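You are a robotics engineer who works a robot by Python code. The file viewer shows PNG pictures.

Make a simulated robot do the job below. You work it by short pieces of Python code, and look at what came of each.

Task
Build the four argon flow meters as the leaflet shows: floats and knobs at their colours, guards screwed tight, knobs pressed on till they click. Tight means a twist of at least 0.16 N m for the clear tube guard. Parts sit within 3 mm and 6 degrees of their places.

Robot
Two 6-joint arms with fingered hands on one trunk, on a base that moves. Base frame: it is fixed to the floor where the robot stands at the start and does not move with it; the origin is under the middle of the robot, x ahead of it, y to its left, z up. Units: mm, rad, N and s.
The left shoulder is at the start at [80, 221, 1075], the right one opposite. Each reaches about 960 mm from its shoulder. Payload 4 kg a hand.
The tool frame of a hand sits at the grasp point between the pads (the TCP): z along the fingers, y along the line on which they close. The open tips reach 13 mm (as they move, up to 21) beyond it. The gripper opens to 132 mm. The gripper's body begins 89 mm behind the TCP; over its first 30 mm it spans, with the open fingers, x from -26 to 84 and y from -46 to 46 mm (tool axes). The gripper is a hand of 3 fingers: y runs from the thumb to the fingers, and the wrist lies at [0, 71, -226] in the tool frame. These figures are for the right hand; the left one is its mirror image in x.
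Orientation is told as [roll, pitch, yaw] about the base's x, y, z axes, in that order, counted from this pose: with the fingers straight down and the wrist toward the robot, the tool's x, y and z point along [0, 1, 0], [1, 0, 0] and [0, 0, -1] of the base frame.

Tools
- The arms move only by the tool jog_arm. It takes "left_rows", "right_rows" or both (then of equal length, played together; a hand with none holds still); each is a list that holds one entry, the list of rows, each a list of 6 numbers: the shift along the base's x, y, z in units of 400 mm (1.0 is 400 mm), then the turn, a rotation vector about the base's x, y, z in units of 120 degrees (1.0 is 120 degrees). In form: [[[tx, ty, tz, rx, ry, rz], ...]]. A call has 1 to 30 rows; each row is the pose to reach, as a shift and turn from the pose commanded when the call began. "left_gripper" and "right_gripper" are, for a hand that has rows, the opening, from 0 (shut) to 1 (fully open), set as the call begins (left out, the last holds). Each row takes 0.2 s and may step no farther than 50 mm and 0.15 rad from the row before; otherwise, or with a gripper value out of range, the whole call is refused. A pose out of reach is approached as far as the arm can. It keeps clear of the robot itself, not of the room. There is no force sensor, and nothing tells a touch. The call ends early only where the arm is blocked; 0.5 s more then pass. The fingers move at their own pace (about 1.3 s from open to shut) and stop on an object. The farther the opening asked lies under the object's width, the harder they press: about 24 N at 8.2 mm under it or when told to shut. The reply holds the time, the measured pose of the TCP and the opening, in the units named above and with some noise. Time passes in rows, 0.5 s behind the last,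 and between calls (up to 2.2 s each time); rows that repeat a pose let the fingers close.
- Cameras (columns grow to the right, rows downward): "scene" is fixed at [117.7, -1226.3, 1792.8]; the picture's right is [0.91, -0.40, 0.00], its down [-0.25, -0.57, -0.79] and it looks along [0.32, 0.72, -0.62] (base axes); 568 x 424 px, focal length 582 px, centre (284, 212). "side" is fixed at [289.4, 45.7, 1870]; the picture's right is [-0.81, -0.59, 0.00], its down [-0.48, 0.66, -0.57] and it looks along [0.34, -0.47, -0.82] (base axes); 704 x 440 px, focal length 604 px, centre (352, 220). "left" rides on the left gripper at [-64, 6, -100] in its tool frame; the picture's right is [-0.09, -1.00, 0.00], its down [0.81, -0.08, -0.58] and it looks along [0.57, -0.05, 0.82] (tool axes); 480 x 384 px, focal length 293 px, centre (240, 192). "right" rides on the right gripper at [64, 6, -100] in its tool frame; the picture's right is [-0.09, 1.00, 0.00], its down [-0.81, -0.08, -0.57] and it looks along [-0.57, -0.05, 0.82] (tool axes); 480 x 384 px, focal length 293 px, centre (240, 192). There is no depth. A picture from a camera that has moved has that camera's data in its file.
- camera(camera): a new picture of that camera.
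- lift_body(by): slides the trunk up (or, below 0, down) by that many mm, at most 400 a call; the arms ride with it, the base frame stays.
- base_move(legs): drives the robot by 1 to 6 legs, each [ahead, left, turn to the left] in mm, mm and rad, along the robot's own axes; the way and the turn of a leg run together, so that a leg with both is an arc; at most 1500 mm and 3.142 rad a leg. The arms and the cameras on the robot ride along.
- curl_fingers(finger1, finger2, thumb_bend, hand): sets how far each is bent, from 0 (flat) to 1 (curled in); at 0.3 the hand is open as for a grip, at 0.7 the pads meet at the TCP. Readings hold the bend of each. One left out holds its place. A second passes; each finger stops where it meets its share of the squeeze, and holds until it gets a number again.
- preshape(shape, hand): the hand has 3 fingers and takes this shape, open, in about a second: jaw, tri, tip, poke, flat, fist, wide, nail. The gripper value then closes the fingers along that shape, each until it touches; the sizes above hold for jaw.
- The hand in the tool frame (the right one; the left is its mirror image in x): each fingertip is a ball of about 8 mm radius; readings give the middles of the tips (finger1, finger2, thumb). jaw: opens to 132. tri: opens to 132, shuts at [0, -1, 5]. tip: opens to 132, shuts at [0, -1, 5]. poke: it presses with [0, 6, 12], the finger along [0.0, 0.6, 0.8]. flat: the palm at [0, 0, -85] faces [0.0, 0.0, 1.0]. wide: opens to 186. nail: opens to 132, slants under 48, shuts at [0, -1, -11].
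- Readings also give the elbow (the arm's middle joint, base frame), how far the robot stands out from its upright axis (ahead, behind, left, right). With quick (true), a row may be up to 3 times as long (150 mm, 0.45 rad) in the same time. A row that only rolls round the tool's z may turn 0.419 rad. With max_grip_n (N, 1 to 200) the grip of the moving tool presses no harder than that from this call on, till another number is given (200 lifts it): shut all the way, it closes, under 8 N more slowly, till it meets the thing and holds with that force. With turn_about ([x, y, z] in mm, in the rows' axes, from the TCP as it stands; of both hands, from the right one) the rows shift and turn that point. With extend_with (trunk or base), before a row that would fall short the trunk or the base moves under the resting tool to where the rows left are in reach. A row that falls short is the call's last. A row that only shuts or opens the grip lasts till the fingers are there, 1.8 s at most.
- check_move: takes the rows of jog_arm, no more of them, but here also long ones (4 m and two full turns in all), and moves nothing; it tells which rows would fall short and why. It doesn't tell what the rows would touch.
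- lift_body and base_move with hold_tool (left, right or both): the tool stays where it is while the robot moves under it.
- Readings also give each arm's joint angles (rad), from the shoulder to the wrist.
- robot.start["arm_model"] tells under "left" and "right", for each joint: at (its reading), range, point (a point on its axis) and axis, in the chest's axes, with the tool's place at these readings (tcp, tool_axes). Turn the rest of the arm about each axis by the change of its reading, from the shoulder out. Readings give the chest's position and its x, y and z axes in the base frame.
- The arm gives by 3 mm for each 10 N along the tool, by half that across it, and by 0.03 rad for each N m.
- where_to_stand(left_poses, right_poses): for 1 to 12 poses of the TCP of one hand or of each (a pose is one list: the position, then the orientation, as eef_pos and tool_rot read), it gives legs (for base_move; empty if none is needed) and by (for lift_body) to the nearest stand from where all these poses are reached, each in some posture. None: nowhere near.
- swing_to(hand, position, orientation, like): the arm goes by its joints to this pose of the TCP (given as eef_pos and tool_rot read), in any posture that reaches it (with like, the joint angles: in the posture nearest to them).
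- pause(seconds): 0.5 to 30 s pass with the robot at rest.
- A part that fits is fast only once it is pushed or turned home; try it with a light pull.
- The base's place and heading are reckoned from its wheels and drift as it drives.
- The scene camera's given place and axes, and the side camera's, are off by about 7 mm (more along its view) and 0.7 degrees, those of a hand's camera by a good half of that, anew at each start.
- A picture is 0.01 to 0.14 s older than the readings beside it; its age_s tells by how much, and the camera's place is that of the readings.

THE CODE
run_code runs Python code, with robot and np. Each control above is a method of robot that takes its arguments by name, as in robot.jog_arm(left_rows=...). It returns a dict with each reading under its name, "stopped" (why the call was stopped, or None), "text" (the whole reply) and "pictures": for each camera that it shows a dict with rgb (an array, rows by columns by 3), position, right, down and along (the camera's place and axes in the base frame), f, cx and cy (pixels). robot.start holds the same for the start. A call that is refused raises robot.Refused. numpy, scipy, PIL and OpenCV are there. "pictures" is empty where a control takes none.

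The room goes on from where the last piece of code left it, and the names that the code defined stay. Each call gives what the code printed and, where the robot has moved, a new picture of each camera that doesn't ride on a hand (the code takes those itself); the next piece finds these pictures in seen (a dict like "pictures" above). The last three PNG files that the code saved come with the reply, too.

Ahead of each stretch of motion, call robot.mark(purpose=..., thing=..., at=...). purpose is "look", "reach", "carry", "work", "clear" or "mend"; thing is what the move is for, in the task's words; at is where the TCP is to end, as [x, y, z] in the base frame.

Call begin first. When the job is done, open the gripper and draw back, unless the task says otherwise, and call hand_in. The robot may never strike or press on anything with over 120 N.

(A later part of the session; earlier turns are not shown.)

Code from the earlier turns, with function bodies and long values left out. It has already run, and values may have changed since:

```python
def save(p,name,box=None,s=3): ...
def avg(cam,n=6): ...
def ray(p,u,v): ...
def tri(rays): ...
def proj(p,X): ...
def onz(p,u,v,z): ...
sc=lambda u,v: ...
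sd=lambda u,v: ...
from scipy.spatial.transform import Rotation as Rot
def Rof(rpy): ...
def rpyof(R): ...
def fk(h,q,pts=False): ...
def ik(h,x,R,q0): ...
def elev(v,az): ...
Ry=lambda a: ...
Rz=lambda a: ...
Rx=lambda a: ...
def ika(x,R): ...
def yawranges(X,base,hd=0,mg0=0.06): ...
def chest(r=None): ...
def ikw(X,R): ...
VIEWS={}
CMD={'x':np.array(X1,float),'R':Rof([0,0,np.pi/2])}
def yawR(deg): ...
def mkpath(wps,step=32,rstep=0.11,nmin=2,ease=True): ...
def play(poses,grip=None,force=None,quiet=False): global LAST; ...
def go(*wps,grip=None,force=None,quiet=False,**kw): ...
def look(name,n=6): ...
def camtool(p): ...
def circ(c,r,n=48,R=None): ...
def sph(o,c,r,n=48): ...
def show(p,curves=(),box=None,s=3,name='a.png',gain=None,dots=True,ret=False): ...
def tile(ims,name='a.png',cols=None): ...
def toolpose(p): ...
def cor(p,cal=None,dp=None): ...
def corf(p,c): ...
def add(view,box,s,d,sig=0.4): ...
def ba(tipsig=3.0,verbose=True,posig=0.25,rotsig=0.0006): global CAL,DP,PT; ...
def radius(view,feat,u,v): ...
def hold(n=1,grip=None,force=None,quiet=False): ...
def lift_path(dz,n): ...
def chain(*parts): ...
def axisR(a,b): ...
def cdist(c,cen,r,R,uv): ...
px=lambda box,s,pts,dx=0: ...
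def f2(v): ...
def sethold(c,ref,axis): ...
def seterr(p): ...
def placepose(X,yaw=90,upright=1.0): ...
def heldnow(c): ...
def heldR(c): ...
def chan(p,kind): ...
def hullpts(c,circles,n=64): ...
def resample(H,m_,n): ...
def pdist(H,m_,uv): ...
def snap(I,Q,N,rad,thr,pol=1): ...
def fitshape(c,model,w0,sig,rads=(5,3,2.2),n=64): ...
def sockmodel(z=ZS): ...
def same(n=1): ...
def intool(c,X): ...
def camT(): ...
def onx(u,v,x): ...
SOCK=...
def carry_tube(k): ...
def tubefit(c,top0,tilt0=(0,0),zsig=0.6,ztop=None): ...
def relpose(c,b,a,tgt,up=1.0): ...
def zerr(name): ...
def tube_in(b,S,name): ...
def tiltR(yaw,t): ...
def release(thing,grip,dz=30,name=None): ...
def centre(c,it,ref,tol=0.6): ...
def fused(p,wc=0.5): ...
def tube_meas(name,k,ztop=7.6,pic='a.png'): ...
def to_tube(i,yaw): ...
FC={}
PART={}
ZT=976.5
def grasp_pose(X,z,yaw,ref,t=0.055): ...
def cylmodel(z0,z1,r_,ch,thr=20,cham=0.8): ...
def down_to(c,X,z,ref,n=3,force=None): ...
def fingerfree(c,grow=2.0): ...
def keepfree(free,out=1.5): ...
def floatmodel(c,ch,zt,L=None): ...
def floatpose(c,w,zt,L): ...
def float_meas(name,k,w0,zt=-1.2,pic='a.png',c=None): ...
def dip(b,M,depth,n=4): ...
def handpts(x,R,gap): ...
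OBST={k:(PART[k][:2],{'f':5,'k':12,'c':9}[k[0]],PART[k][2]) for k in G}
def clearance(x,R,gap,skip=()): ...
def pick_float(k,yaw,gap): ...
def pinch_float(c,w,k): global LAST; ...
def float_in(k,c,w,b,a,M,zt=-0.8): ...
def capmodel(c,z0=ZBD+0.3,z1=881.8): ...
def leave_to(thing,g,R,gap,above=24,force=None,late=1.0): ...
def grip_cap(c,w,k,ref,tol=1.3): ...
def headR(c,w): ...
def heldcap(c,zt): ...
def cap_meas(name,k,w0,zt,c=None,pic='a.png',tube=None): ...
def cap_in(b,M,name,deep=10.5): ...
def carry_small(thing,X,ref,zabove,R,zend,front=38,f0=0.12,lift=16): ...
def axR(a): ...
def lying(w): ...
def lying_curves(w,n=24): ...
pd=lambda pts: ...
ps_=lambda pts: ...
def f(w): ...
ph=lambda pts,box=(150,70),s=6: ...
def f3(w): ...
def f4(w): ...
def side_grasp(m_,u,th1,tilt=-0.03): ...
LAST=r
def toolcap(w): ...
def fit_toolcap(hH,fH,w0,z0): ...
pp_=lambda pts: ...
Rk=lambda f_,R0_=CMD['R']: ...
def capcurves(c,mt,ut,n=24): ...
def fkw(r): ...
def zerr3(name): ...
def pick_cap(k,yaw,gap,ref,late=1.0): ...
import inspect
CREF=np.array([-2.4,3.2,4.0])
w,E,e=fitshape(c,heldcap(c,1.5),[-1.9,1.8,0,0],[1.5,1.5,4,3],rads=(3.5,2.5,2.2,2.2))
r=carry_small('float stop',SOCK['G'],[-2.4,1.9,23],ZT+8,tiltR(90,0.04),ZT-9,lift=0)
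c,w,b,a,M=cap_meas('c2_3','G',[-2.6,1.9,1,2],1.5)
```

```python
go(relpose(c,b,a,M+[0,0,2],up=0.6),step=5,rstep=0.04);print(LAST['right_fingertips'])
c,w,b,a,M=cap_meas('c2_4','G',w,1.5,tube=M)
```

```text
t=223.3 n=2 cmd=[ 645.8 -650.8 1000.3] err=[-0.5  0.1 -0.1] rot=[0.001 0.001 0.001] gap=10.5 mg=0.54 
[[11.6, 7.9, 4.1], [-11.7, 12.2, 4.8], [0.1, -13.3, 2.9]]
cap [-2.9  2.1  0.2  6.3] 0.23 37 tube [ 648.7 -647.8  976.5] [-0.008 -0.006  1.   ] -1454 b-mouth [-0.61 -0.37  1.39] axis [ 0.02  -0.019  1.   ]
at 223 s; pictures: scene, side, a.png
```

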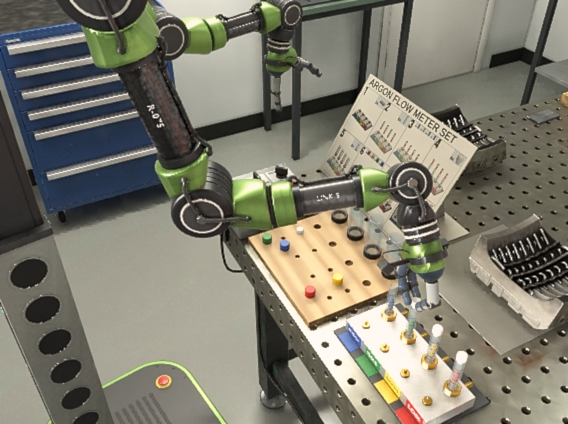

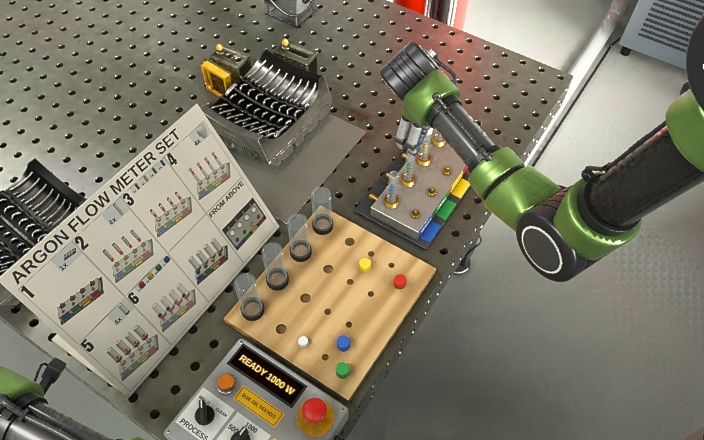

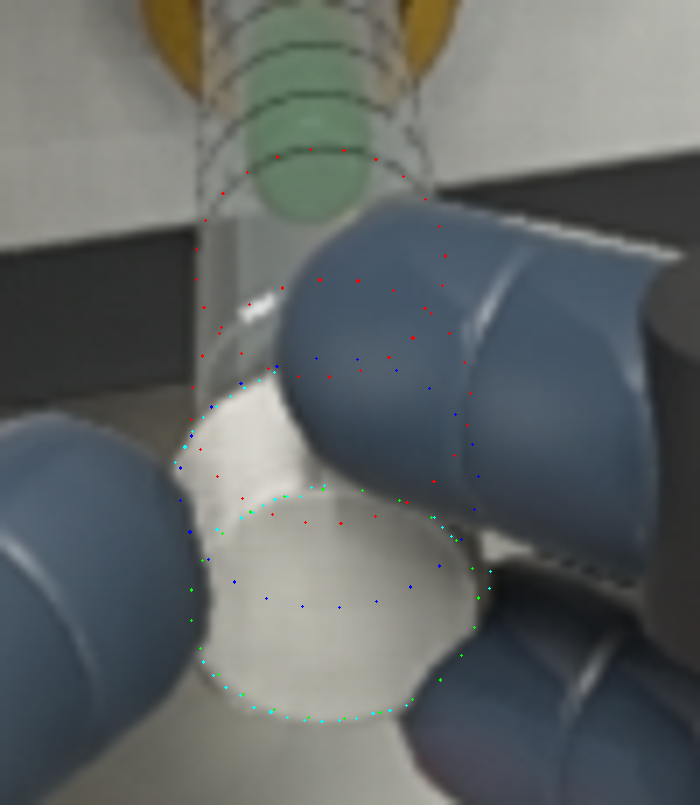

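```python
ok=cap_in(b+[0.1,0.2,0],M,'c2_5');print(ok)
```

```text
t=224.4 n=4 cmd=[ 646.3 -650.7  994.4] err=[ 0.4 -1.5  3.4] rot=[ 0.001 -0.002  0.001] gap=10.7 mg=0.57 
zerr 3.25 [[0.0, 0.0, 0.0], [0.0, 0.0, 0.0], [0.0, 0.0, 0.0]]
False
at 224 s; pictures: scene, side, b.png
```

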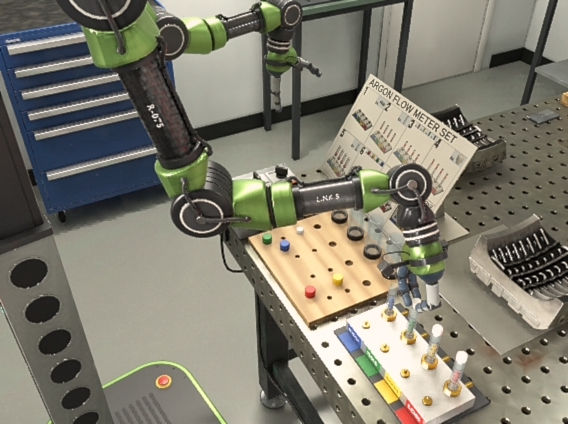

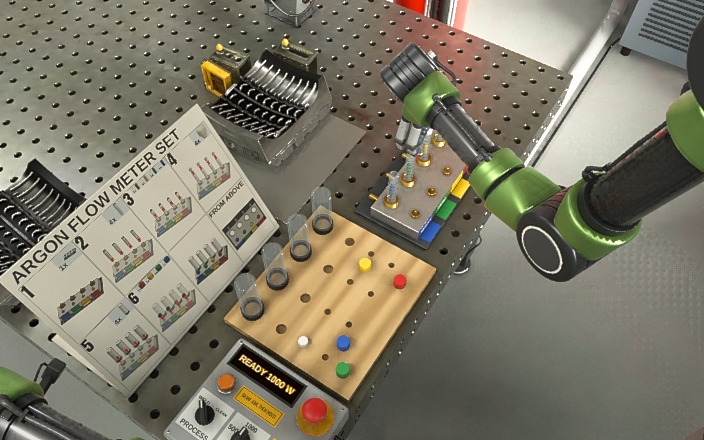

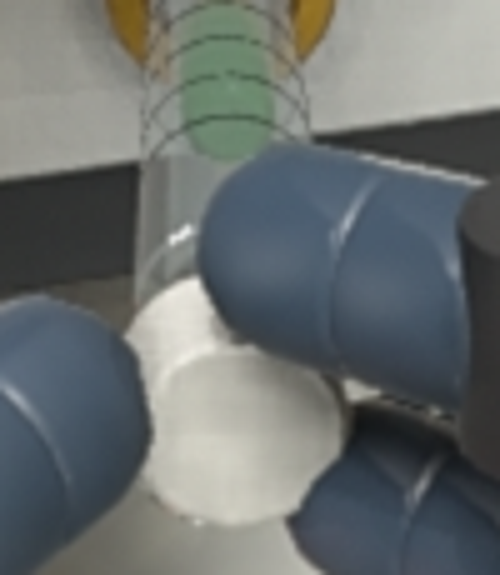

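```python
c5,w5,b5,a5,M5=cap_meas('c2_5b','G',w,1.5,tube=M)
tile([show(VIEWS[n],box=(200,95,300,210),s=6,ret=True) for n in('c2_4','c2_5b','c4_4')],'b.png')
print(c5['tx'],c['tx'],zerr3('c2_5c'))
```

```text
cap [-3.2  2.4  4.3 -1.2] 0.28 35 tube [ 649.1 -648.3  976.5] [-0.001 -0.014  1.   ] -1533 b-mouth [ 1.84 -0.73 -2.73] axis [-0.059  0.023  0.998]
[ 646.46737861 -651.04007144  996.01118016] [ 645.5386107  -650.70799344 1000.22541747] (4.087389097653613, array([3.1, 3.4, 5.8]))
at 224 s; pictures: a.png, b.png
```

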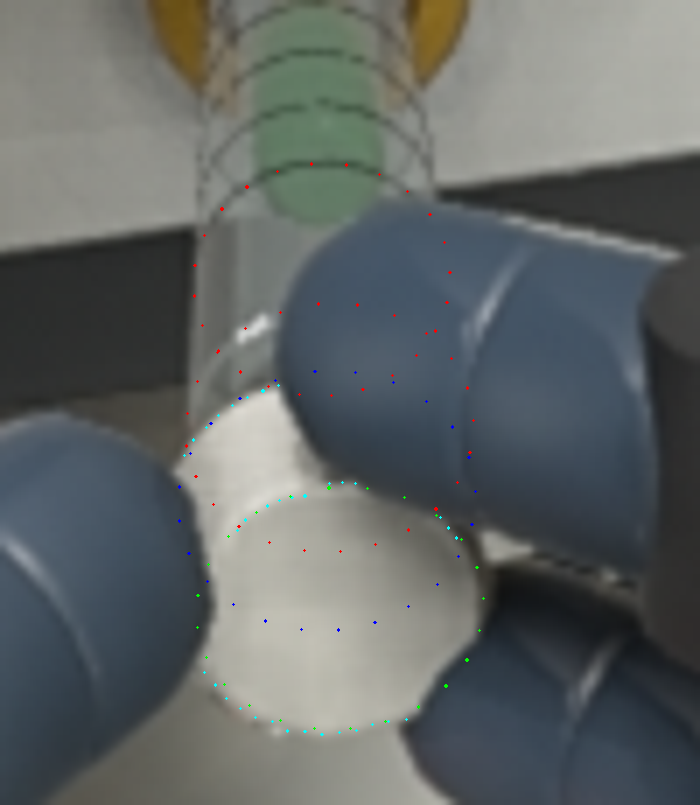

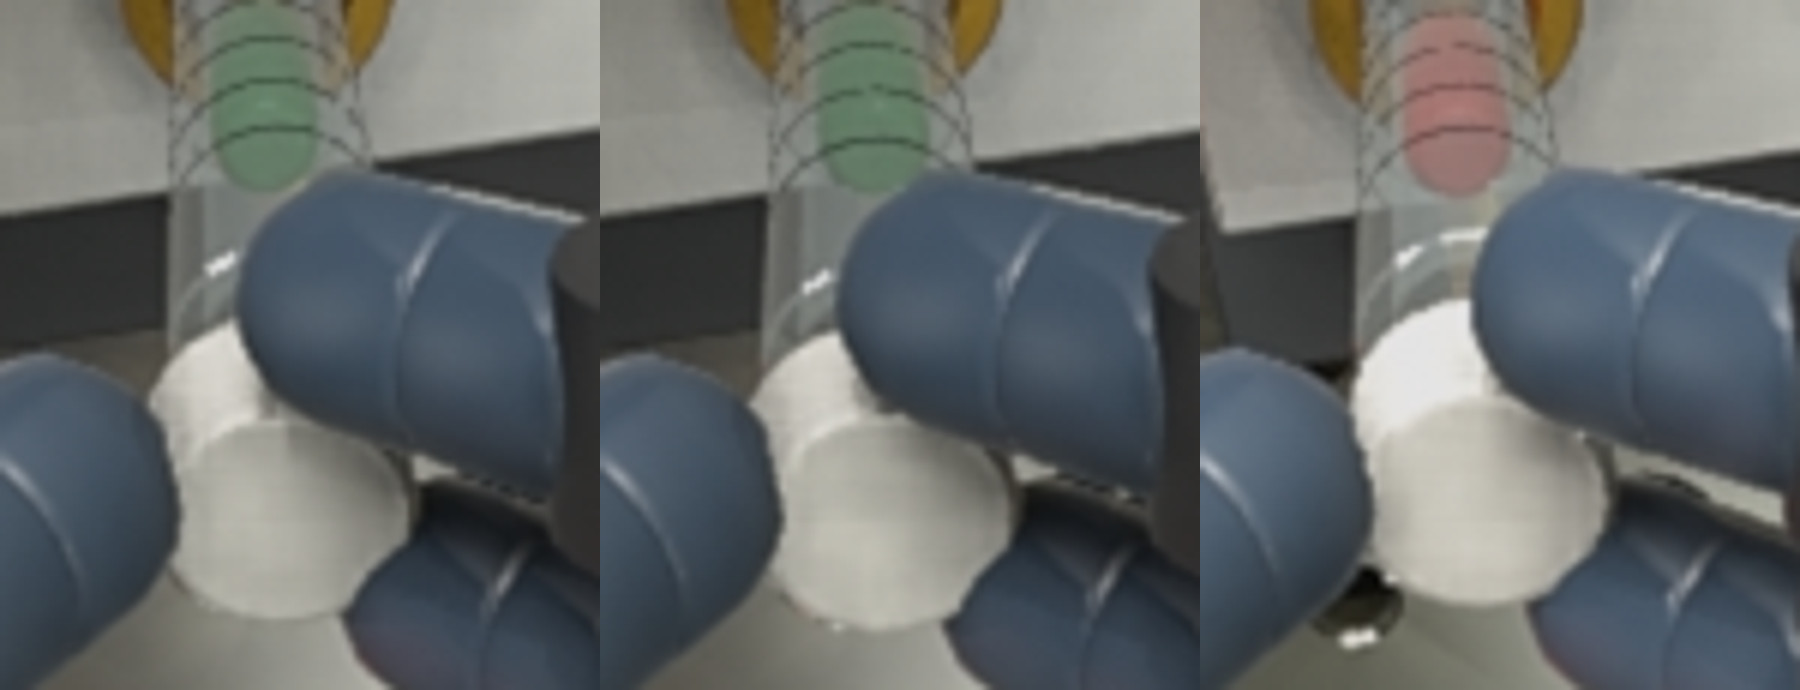

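```python
robot.mark(purpose='mend',thing='float stop',at=[645.3,-650.2,999.5])
x=CMD['x'].copy();R=CMD['R']
r=play([(x+[0,0,3.5],R),(x+[-0.9,0.5,5.2],R)]);print(r['right_fingertips'])
c,w,b,a,M=cap_meas('c2_6','G',w5,0.9,tube=M);print(c['tx'],zerr3('c2_6c'))
tile([show(VIEWS[n],box=(200,95,300,210),s=6,ret=True) for n in('c2_4','c2_5b','c2_6')],'b.png')
```

```text
t=225.3 n=2 cmd=[ 645.4 -650.2  999.6] err=[-0.1 -0.8 -1.5] rot=[0.001 0.001 0.002] gap=10.7 mg=0.57 
[[11.6, 7.9, 4.1], [-11.7, 12.2, 4.8], [0.1, -13.3, 2.9]]
cap [-2.6  2.3  1.1  4.9] 0.32 37 tube [ 648.9 -647.3  976.5] [-0.006  0.001  1.   ] -1397 b-mouth [-1.18 -0.63  1.06] axis [ 0.004 -0.011  1.   ]
[ 645.22668963 -650.39294391  999.3181442 ] (-0.3071645065532114, array([ 0.4, -1.5,  0.2]))
at 225 s; pictures: scene, side, a.png, b.png
```

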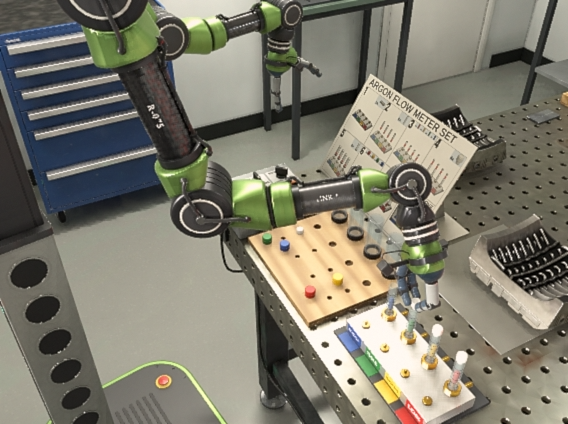

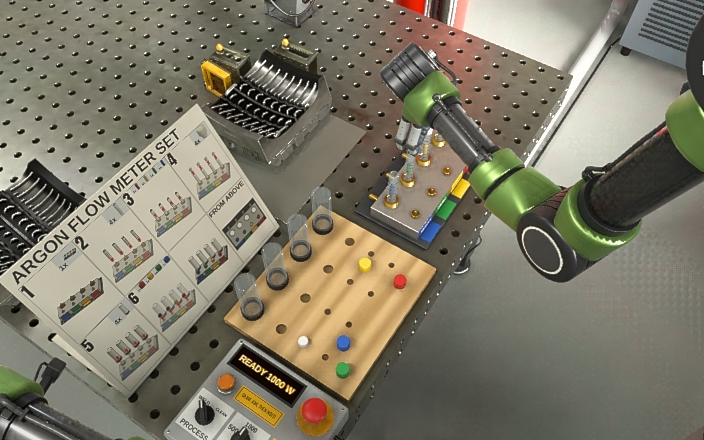

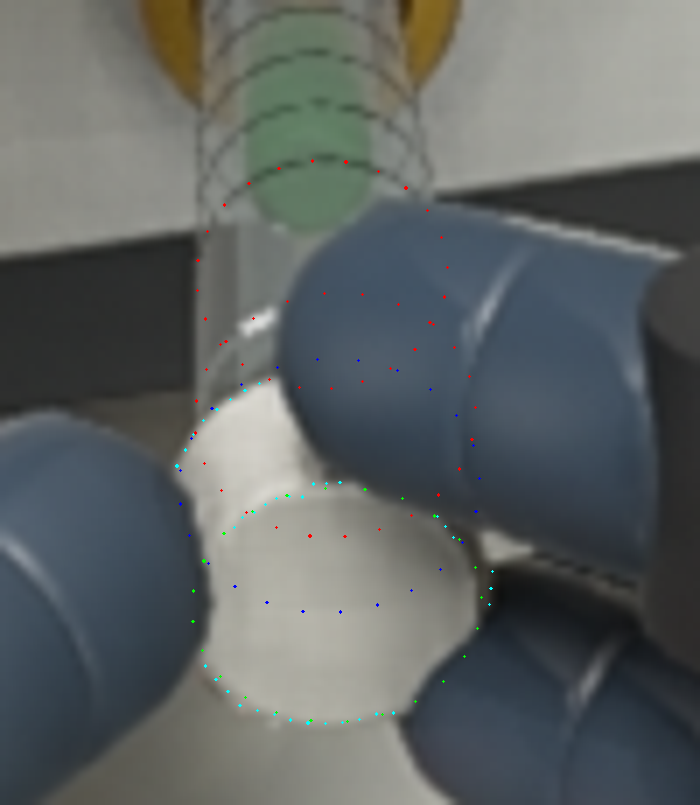

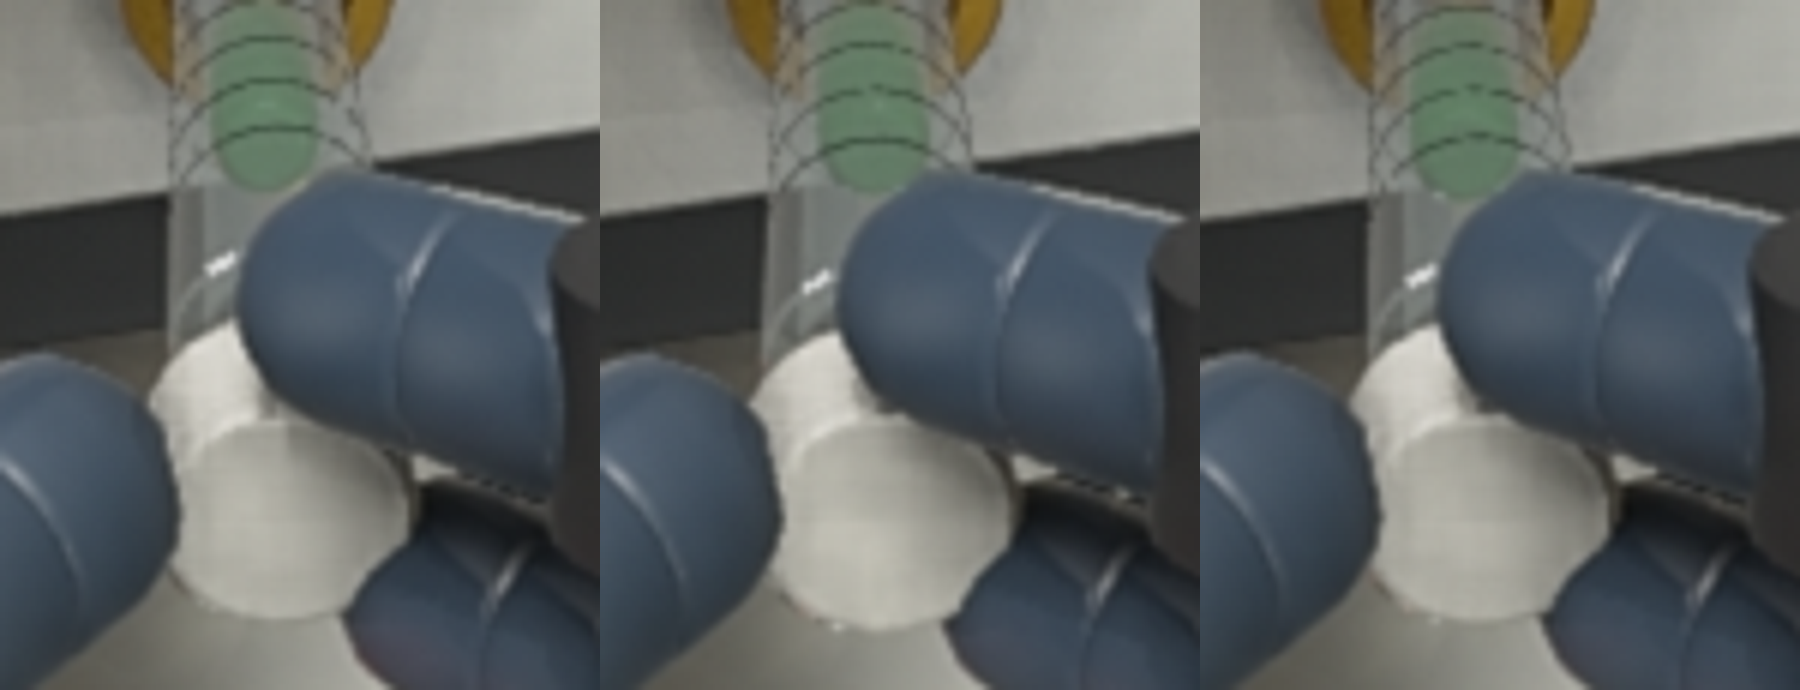

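```python
robot.mark(purpose='carry',thing='float stop',at=[645.5,-649.6,990.])
ok=cap_in(M+[-0.1,-0.65,1.1],M,'c2_7');print(ok)
```

```text
t=226.4 n=4 cmd=[ 645.5 -649.5  994. ] err=[ 0.8  0.  -0.8] rot=[0.001 0.001 0.002] gap=10.7 mg=0.57 
zerr -0.17 [[0.0, 0.0, 0.0], [0.0, 0.0, 0.0], [0.0, 0.0, 0.0]]
t=227.2 n=3 cmd=[ 645.5 -649.5  988. ] err=[1.1 0.  0.9] rot=[0.002 0.001 0.003] gap=10.7 mg=0.58 
seat zerr 1.42 [[0.0, 0.0, 0.0], [0.0, 0.0, 0.0], [0.0, 0.0, 0.0]]
True
at 227 s; pictures: scene, side, b.png
```

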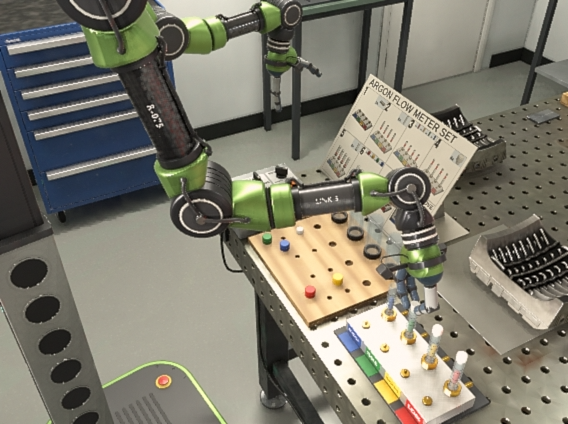

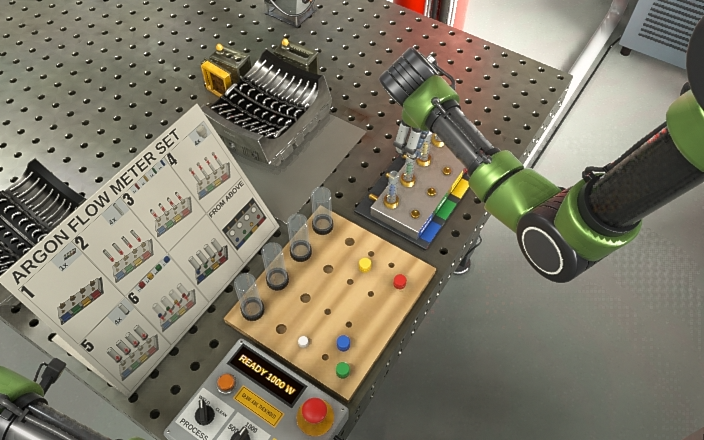

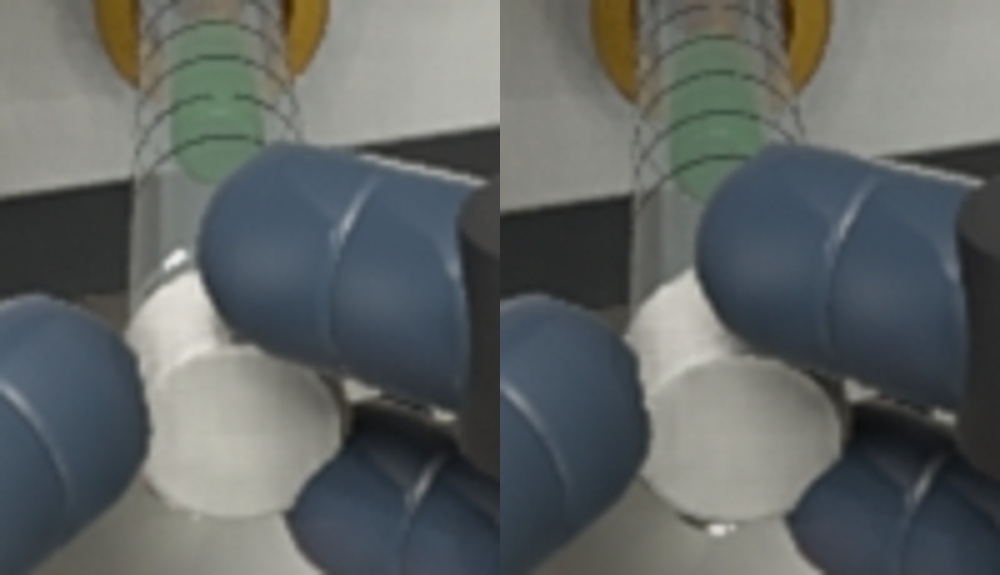

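```python
print(OBST['tY'],OBST['tG'],PART['c1'])
p=release('float stop',26,dz=24,name='c2_8')
OBST['tG']=tuple(list(OBST['tG'][:-1])+[OBST['tY'][-1]]) if isinstance(OBST['tG'],tuple) else OBST['tG']
print(OBST['tG'])
for yaw in (100,105,110,115,120,125,130):
    g,R=grasp_pose(PART['c1'],878.9,yaw,CREF,0.05);print(yaw,clearance(g,R,25,['c1']),round(ikw(g,R)[1],2),round(ikw(g+[0,-22,62],R)[1],2))
show(p,box=(150,60,350,260),s=4,name='a.png')
```

```text
(array([ 652.2, -712.4]), 9, 988.5) (array([ 648.9, -646.4]), 9, 976.5) [ 602.  -245.1  881.8]
t=229.5 n=4 cmd=[ 645.5 -649.5 1012. ] err=[-0.2  1.2 -0.9] rot=[0.002 0.001 0.003] gap=25.0 mg=0.54 
(array([ 648.9, -646.4]), 9, 988.5)
100 (40.2, 'kB') 0.36 0.22
105 (43.0, 'kB') 0.41 0.26
110 (43.3, 'kB') 0.45 0.31
115 (41.3, 'kB') 0.5 0.36
120 (39.4, 'kB') 0.54 0.41
125 (37.5, 'kB') 0.59 0.46
130 (35.7, 'kB') 0.64 0.51
at 229 s; pictures: scene, side, a.png
```

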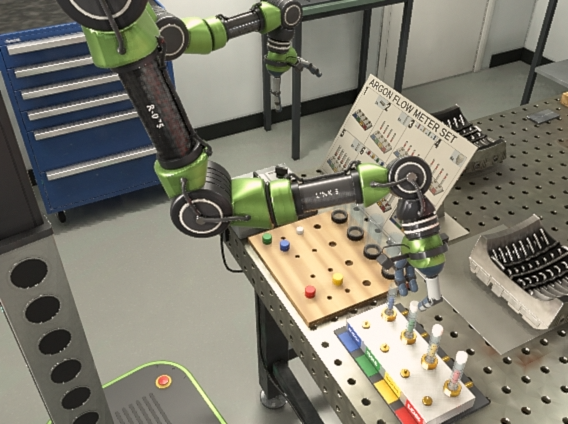

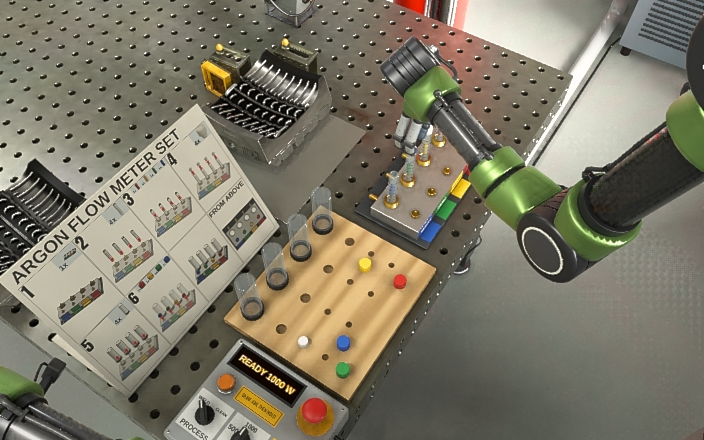

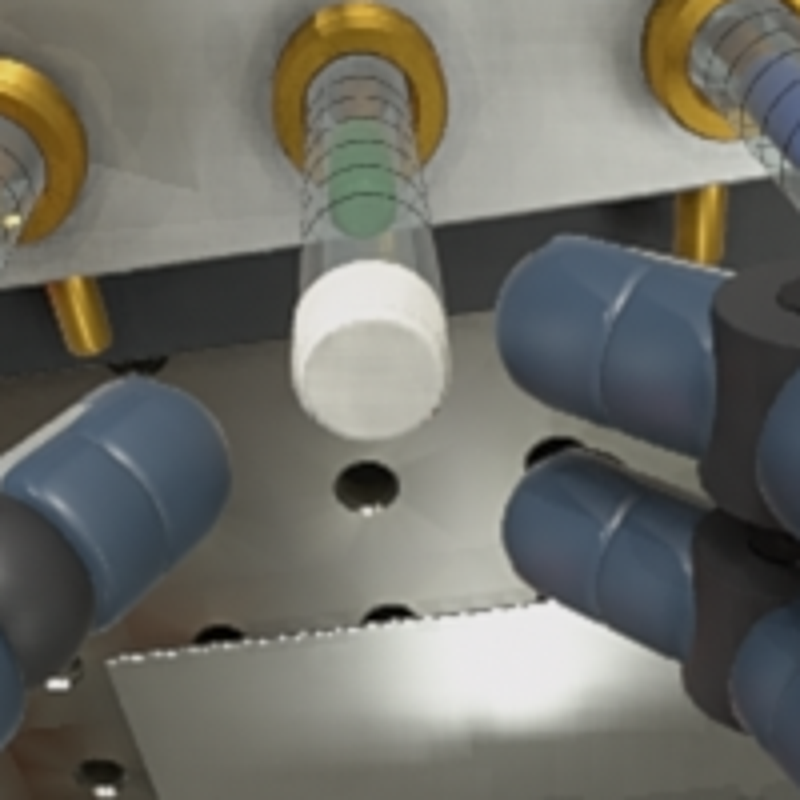

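```python
ps=corf(avg('scene',6),FC['scene']);pd=corf(avg('side',6),FC['side'])
p0=robot.start['pictures'];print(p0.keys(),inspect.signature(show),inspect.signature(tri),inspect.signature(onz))
s0=corf(p0['scene'],FC['scene'])
show(s0,box=(200,160,340,260),s=8,name='a.png');show(pd,box=(170,300,380,440),s=5,name='b.png')
print([k for k in VIEWS][:40])
```

```text
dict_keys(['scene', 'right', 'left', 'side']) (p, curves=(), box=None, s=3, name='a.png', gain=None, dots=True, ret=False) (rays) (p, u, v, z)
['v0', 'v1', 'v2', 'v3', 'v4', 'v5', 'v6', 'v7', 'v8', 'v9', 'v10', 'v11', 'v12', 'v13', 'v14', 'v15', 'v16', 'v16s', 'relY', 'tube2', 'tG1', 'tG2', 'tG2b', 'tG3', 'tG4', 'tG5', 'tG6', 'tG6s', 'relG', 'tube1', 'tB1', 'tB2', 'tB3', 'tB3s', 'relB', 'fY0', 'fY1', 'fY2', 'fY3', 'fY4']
at 229 s; pictures: a.png, b.png
```

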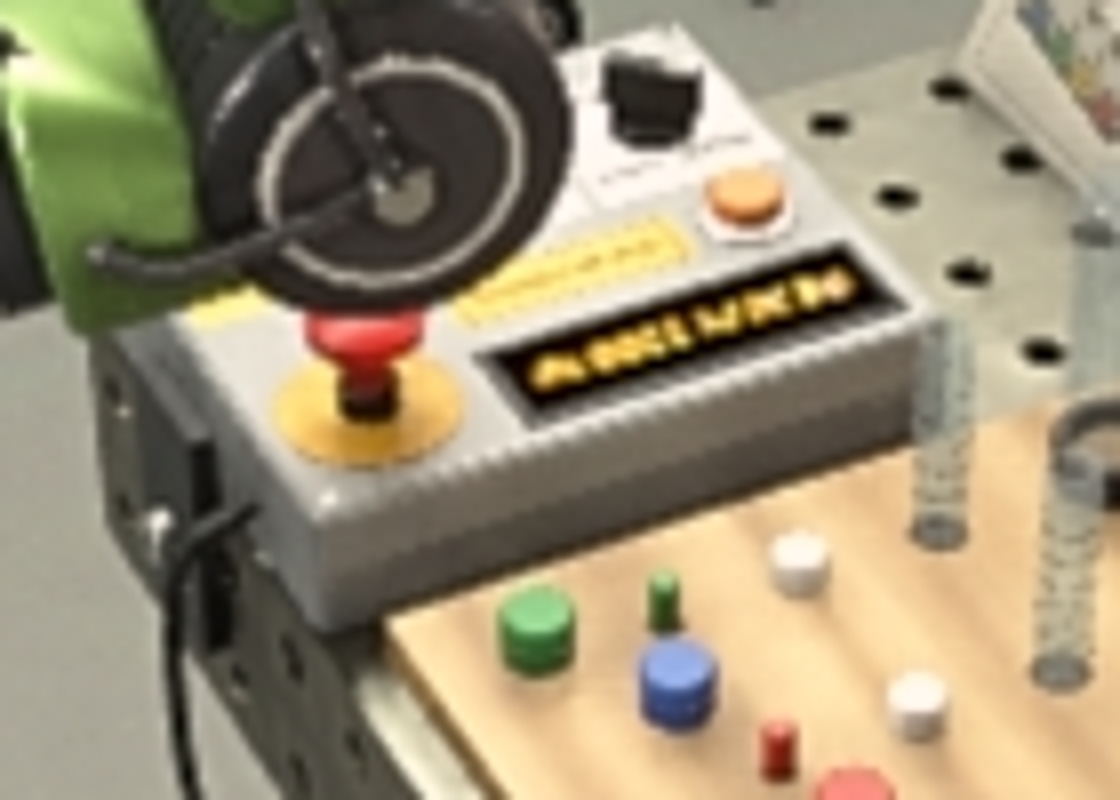

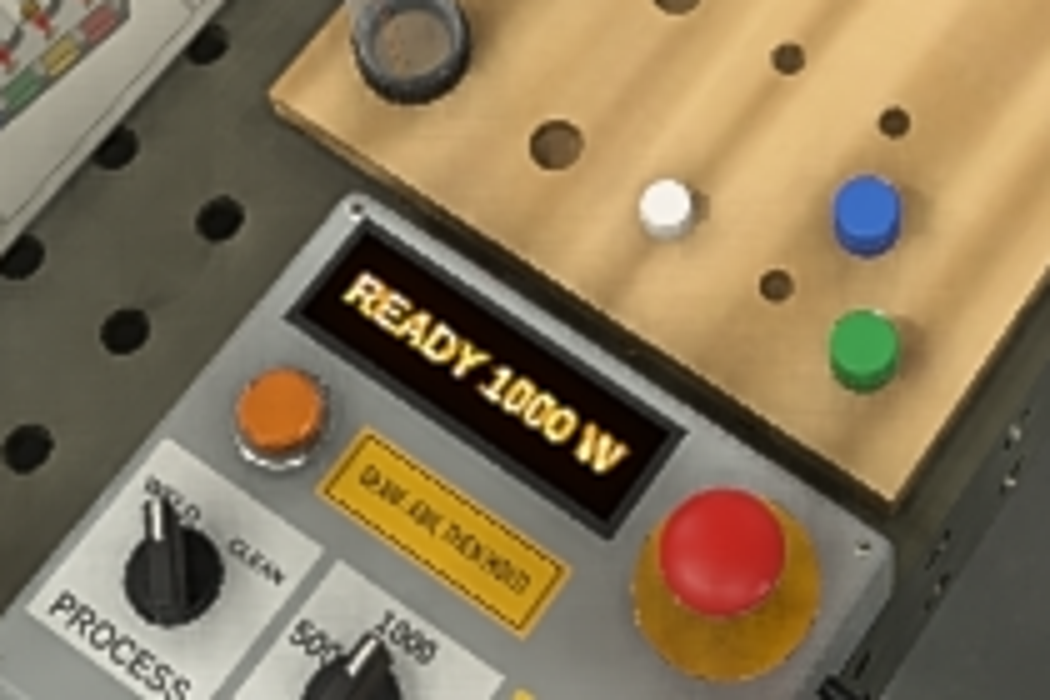

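```python
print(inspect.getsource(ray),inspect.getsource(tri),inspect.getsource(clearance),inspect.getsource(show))
def T2(a,b): return tri([ray(s0,200+a[0]/8-0.5,160+a[1]/8-0.5),ray(pd,170+b[0]/5-0.5,300+b[1]/5-0.5)])
print('screw near',T2((328,498),(863,548)))
print('disp near',T2((535,425),(686,432)),'disp far',T2((915,308),(364,218)))
print('estop',T2((364,325),(721,548)),'cap',T2((800,550),(666,205)),'kG',T2((537,612),(864,345)))
print('board corner',T2((388,622),(893,500)))
```

```text
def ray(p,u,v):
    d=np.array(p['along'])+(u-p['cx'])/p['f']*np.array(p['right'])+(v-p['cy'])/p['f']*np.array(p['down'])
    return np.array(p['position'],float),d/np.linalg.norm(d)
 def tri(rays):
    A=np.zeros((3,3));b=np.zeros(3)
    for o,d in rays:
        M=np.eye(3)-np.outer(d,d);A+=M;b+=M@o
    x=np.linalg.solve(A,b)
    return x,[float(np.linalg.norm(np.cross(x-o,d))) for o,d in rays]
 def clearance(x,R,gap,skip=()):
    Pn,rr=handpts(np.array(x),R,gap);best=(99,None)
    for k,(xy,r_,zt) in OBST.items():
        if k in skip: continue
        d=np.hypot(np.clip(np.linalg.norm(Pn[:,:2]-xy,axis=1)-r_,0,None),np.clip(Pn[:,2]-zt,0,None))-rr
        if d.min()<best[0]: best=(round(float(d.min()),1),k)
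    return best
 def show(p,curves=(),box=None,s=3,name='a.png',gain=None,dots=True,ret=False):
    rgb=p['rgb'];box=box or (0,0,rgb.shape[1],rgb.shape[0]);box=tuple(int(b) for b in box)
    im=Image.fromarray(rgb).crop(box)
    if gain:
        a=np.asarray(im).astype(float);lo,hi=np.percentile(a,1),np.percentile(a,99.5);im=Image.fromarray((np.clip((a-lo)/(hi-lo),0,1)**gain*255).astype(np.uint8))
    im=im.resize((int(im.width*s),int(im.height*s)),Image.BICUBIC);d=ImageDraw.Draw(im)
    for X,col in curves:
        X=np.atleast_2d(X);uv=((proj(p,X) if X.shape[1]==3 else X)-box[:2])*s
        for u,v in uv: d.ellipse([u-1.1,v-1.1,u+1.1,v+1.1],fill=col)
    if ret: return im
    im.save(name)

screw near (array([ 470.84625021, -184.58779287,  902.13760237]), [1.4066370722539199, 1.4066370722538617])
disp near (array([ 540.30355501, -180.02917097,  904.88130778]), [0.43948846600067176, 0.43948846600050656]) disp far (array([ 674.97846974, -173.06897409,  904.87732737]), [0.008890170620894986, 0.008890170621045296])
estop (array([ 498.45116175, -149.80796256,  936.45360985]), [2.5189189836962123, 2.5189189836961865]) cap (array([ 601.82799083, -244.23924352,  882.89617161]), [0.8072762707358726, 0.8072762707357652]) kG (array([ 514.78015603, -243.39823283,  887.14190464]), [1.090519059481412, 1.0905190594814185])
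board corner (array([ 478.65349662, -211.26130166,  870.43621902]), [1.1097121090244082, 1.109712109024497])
at 229 s; pictures: none, as the robot has not moved
```

```python
c,w=pick_cap('c1',110,25,CREF)
```

```text
clear (43.3, 'kB')
path clearance (12.8, 'tG')
t=233.7 n=15 cmd=[ 600.9 -249.1  902.7] err=[ 0.6  0.9 -0.6] rot=[0.002 0.002 0.002] gap=24.4 mg=0.30 
cap at [ 601.9 -246.2] 0.24 62 shift [-0.1 -1.1] (0.09075365207574275, array([-0.3, -0.6,  1.2]))
at 234 s; pictures: scene, side, a.png
```

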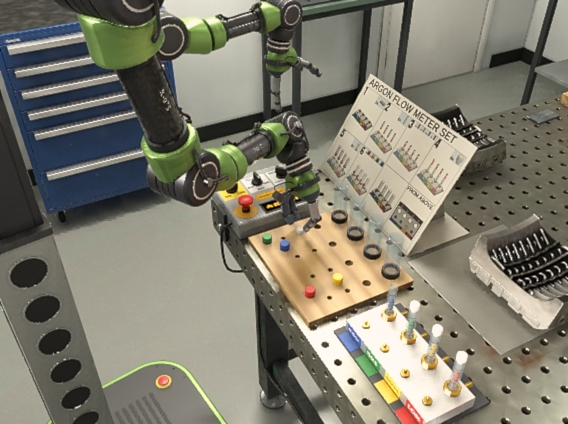

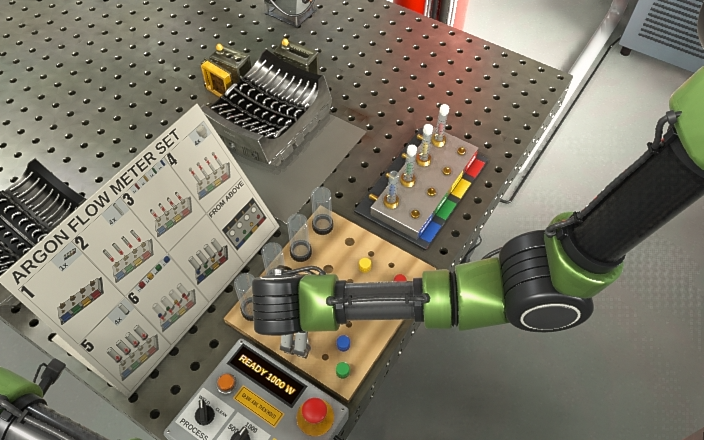

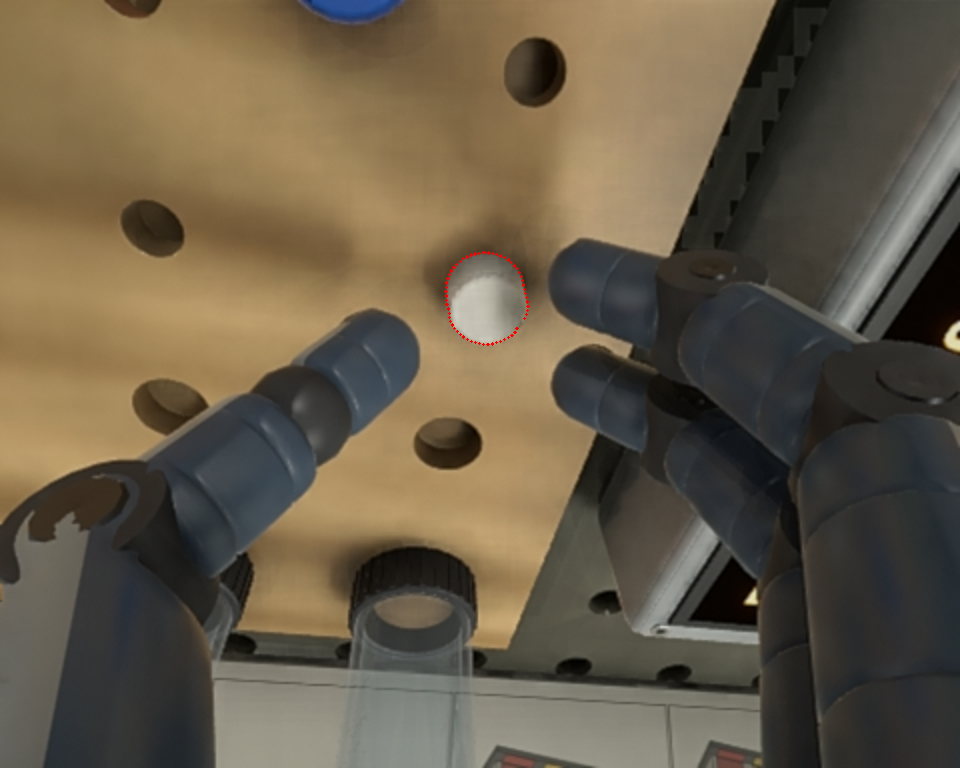

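```python
r=down_to(c,w,878.4,CREF,force=10)
c=fused(look('c1_1',4));w,E,e=fitshape(c,capmodel(c),w,[3,3]);it=intool(c,np.r_[w,881.8]);print('top in tool',it.round(2),round(e,2),r['right_fingertips'],c['tx'],zerr3('c1_1b'))
tile([show(c,[(E,'red')],box=(170,110,330,240),s=5,ret=True),show(VIEWS['c2_1'],box=(170,110,330,240),s=5,ret=True)],'a.png')
```

```text
t=234.7 n=3 cmd=[ 600.8 -250.7  882.5] err=[1.  1.2 0.6] rot=[0.    0.    0.001] gap=24.5 mg=0.42 
top in tool [-1.49  3.42  1.26] 0.36 [[11.9, 20.3, 5.3], [-11.3, 21.4, 4.1], [0.4, -20.2, 4.0]] [ 601.01832795 -249.82763386  882.88919778] (1.662914416180115, array([1.1, 0.6, 3.3]))
at 235 s; pictures: scene, side, a.png
```

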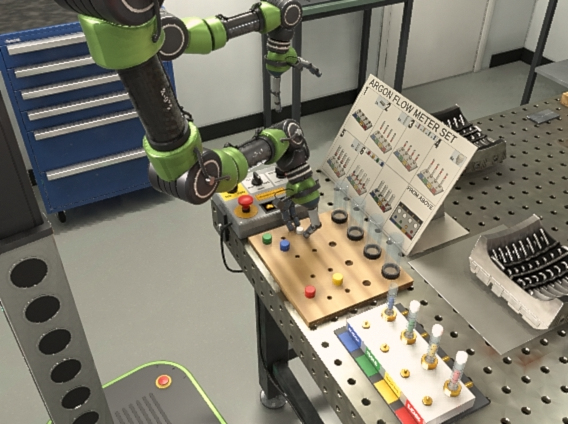

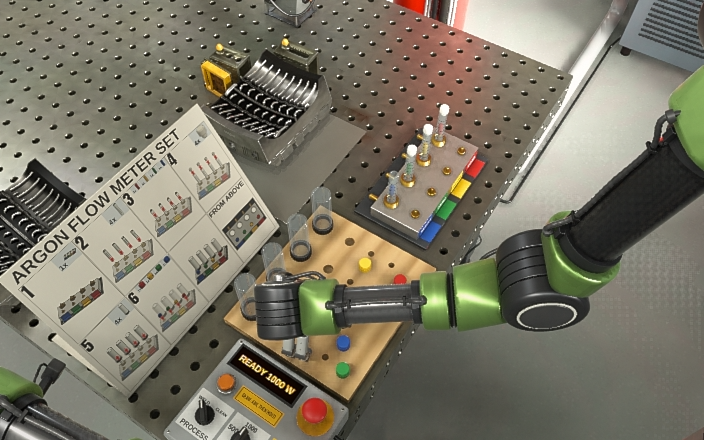

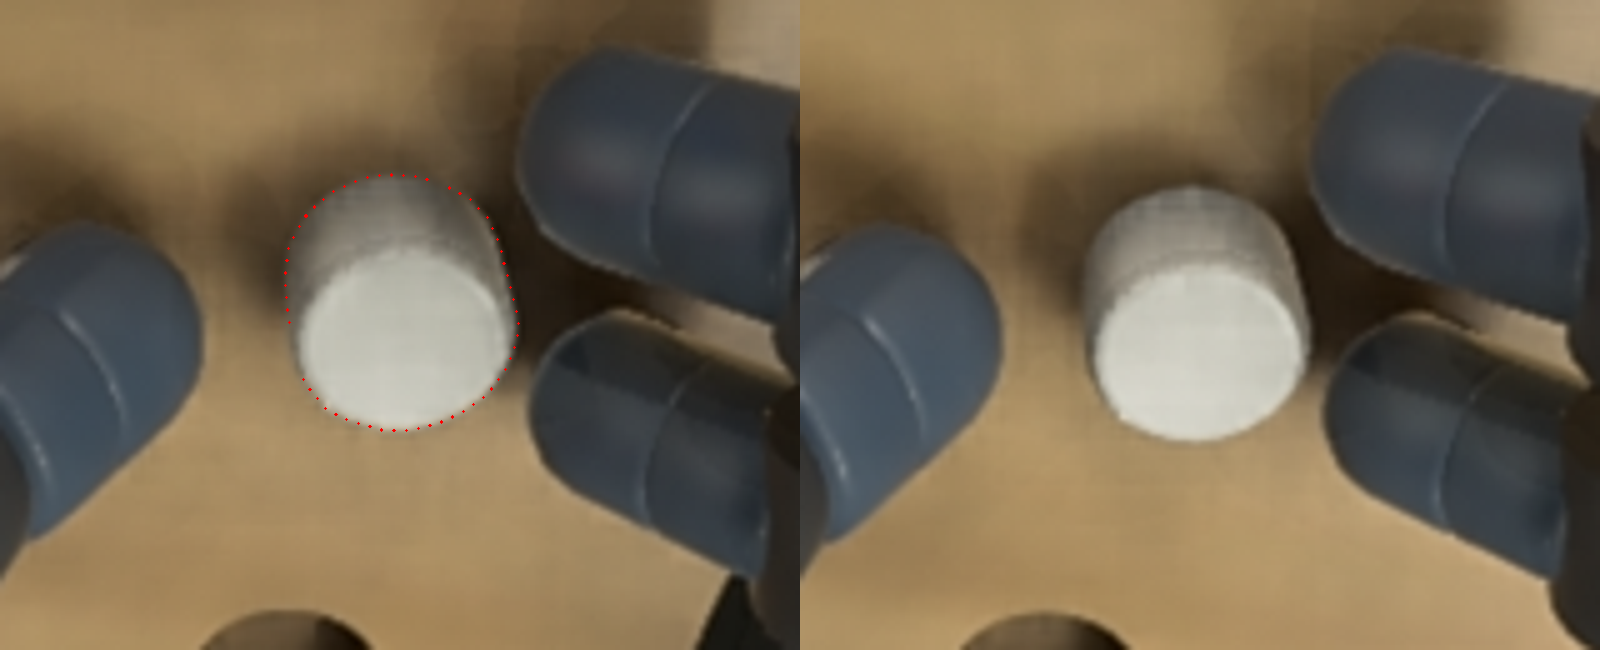

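```python
d=c['tR']@np.r_[it[:2]-CREF[:2],0];d[2]=-0.8
r=play([(CMD['x']+d,CMD['R'])]);print(zerr3('c1_1c'))
r=hold(1,grip=6,force=10);print(r['right_fingertips'],r['right_bend'])
p=look('c1_2',2);print(zerr3('c1_2b'));tile([show(p,box=(170,110,330,240),s=5,ret=True),show(VIEWS['c2_2'],box=(170,110,330,240),s=5,ret=True)],'a.png')
```

```text
t=235.0 n=1 cmd=[ 599.8 -250.8  881.7] err=[2.  1.1 1.2] rot=[ 0.    -0.003  0.003] gap=24.5 mg=0.46 
(2.0515382651371588, array([1.8, 1.2, 3.2]))
t=236.4 n=1 cmd=[ 599.8 -250.8  881.7] err=[0.8 2.1 0. ] rot=[0.    0.    0.004] gap=12.8 mg=0.46 
[[11.7, 9.3, 4.6], [-12.4, 13.4, 4.6], [0.6, -12.9, 3.0]] [0.7, 0.66, 0.66]
(0.7192675486081347, array([0.9, 0. , 1.2]))
at 236 s; pictures: scene, side, a.png
```

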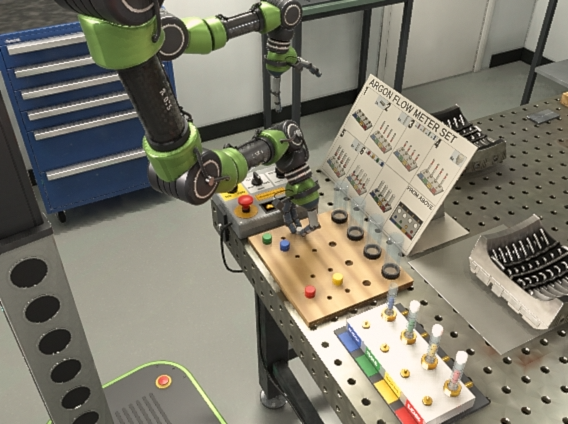

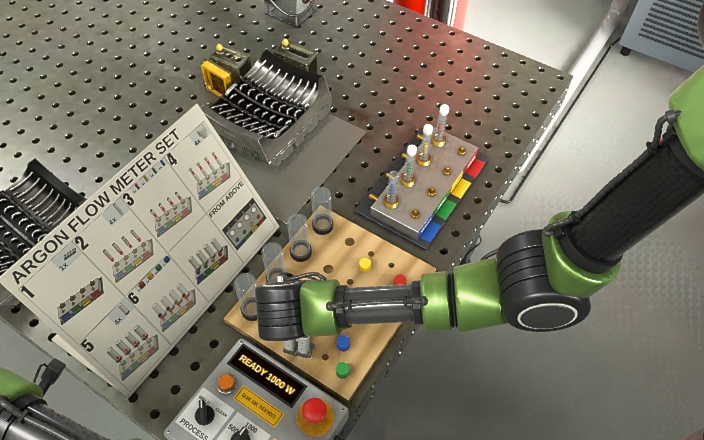

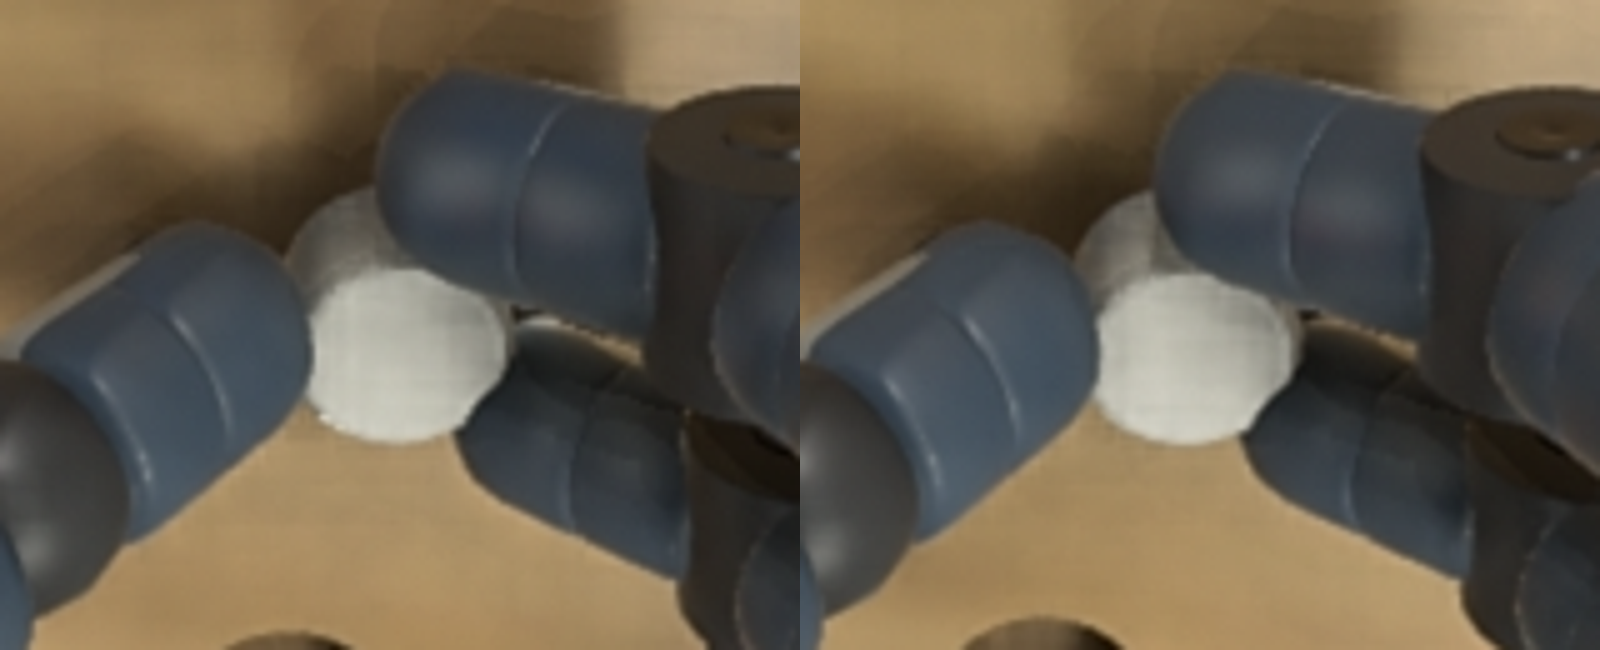

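```python
del OBST['c1']
r=carry_small('float stop',SOCK['B'],[-2.6,2.3,22],ZT+7,tiltR(90,0.03)@Rot.from_rotvec([0,-0.025,0]).as_matrix(),ZT-9,lift=16);print(r['right_fingertips'])
c,w,b,a,M=cap_meas('c1_3','B',[-2.6,2.3,1,3],1.0)
```

```text
t=240.4 n=16 cmd=[ 642.4 -583.8 1005.3] err=[ 0.4 -1.5 -0.4] rot=[0.001 0.    0.003] gap=9.4 mg=0.25 
[[12.3, 9.7, 3.4], [-12.4, 13.4, 4.6], [0.6, -13.0, 4.2]]
cap [-2.2  2.7  3.7  1.3] 0.23 31 tube [ 645.3 -580.7  976.6] [-0.006 -0.008  1.   ] -1272 b-mouth [-0.21 -1.07  6.51] axis [-0.012  0.007  1.   ]
at 240 s; pictures: scene, side, a.png
```

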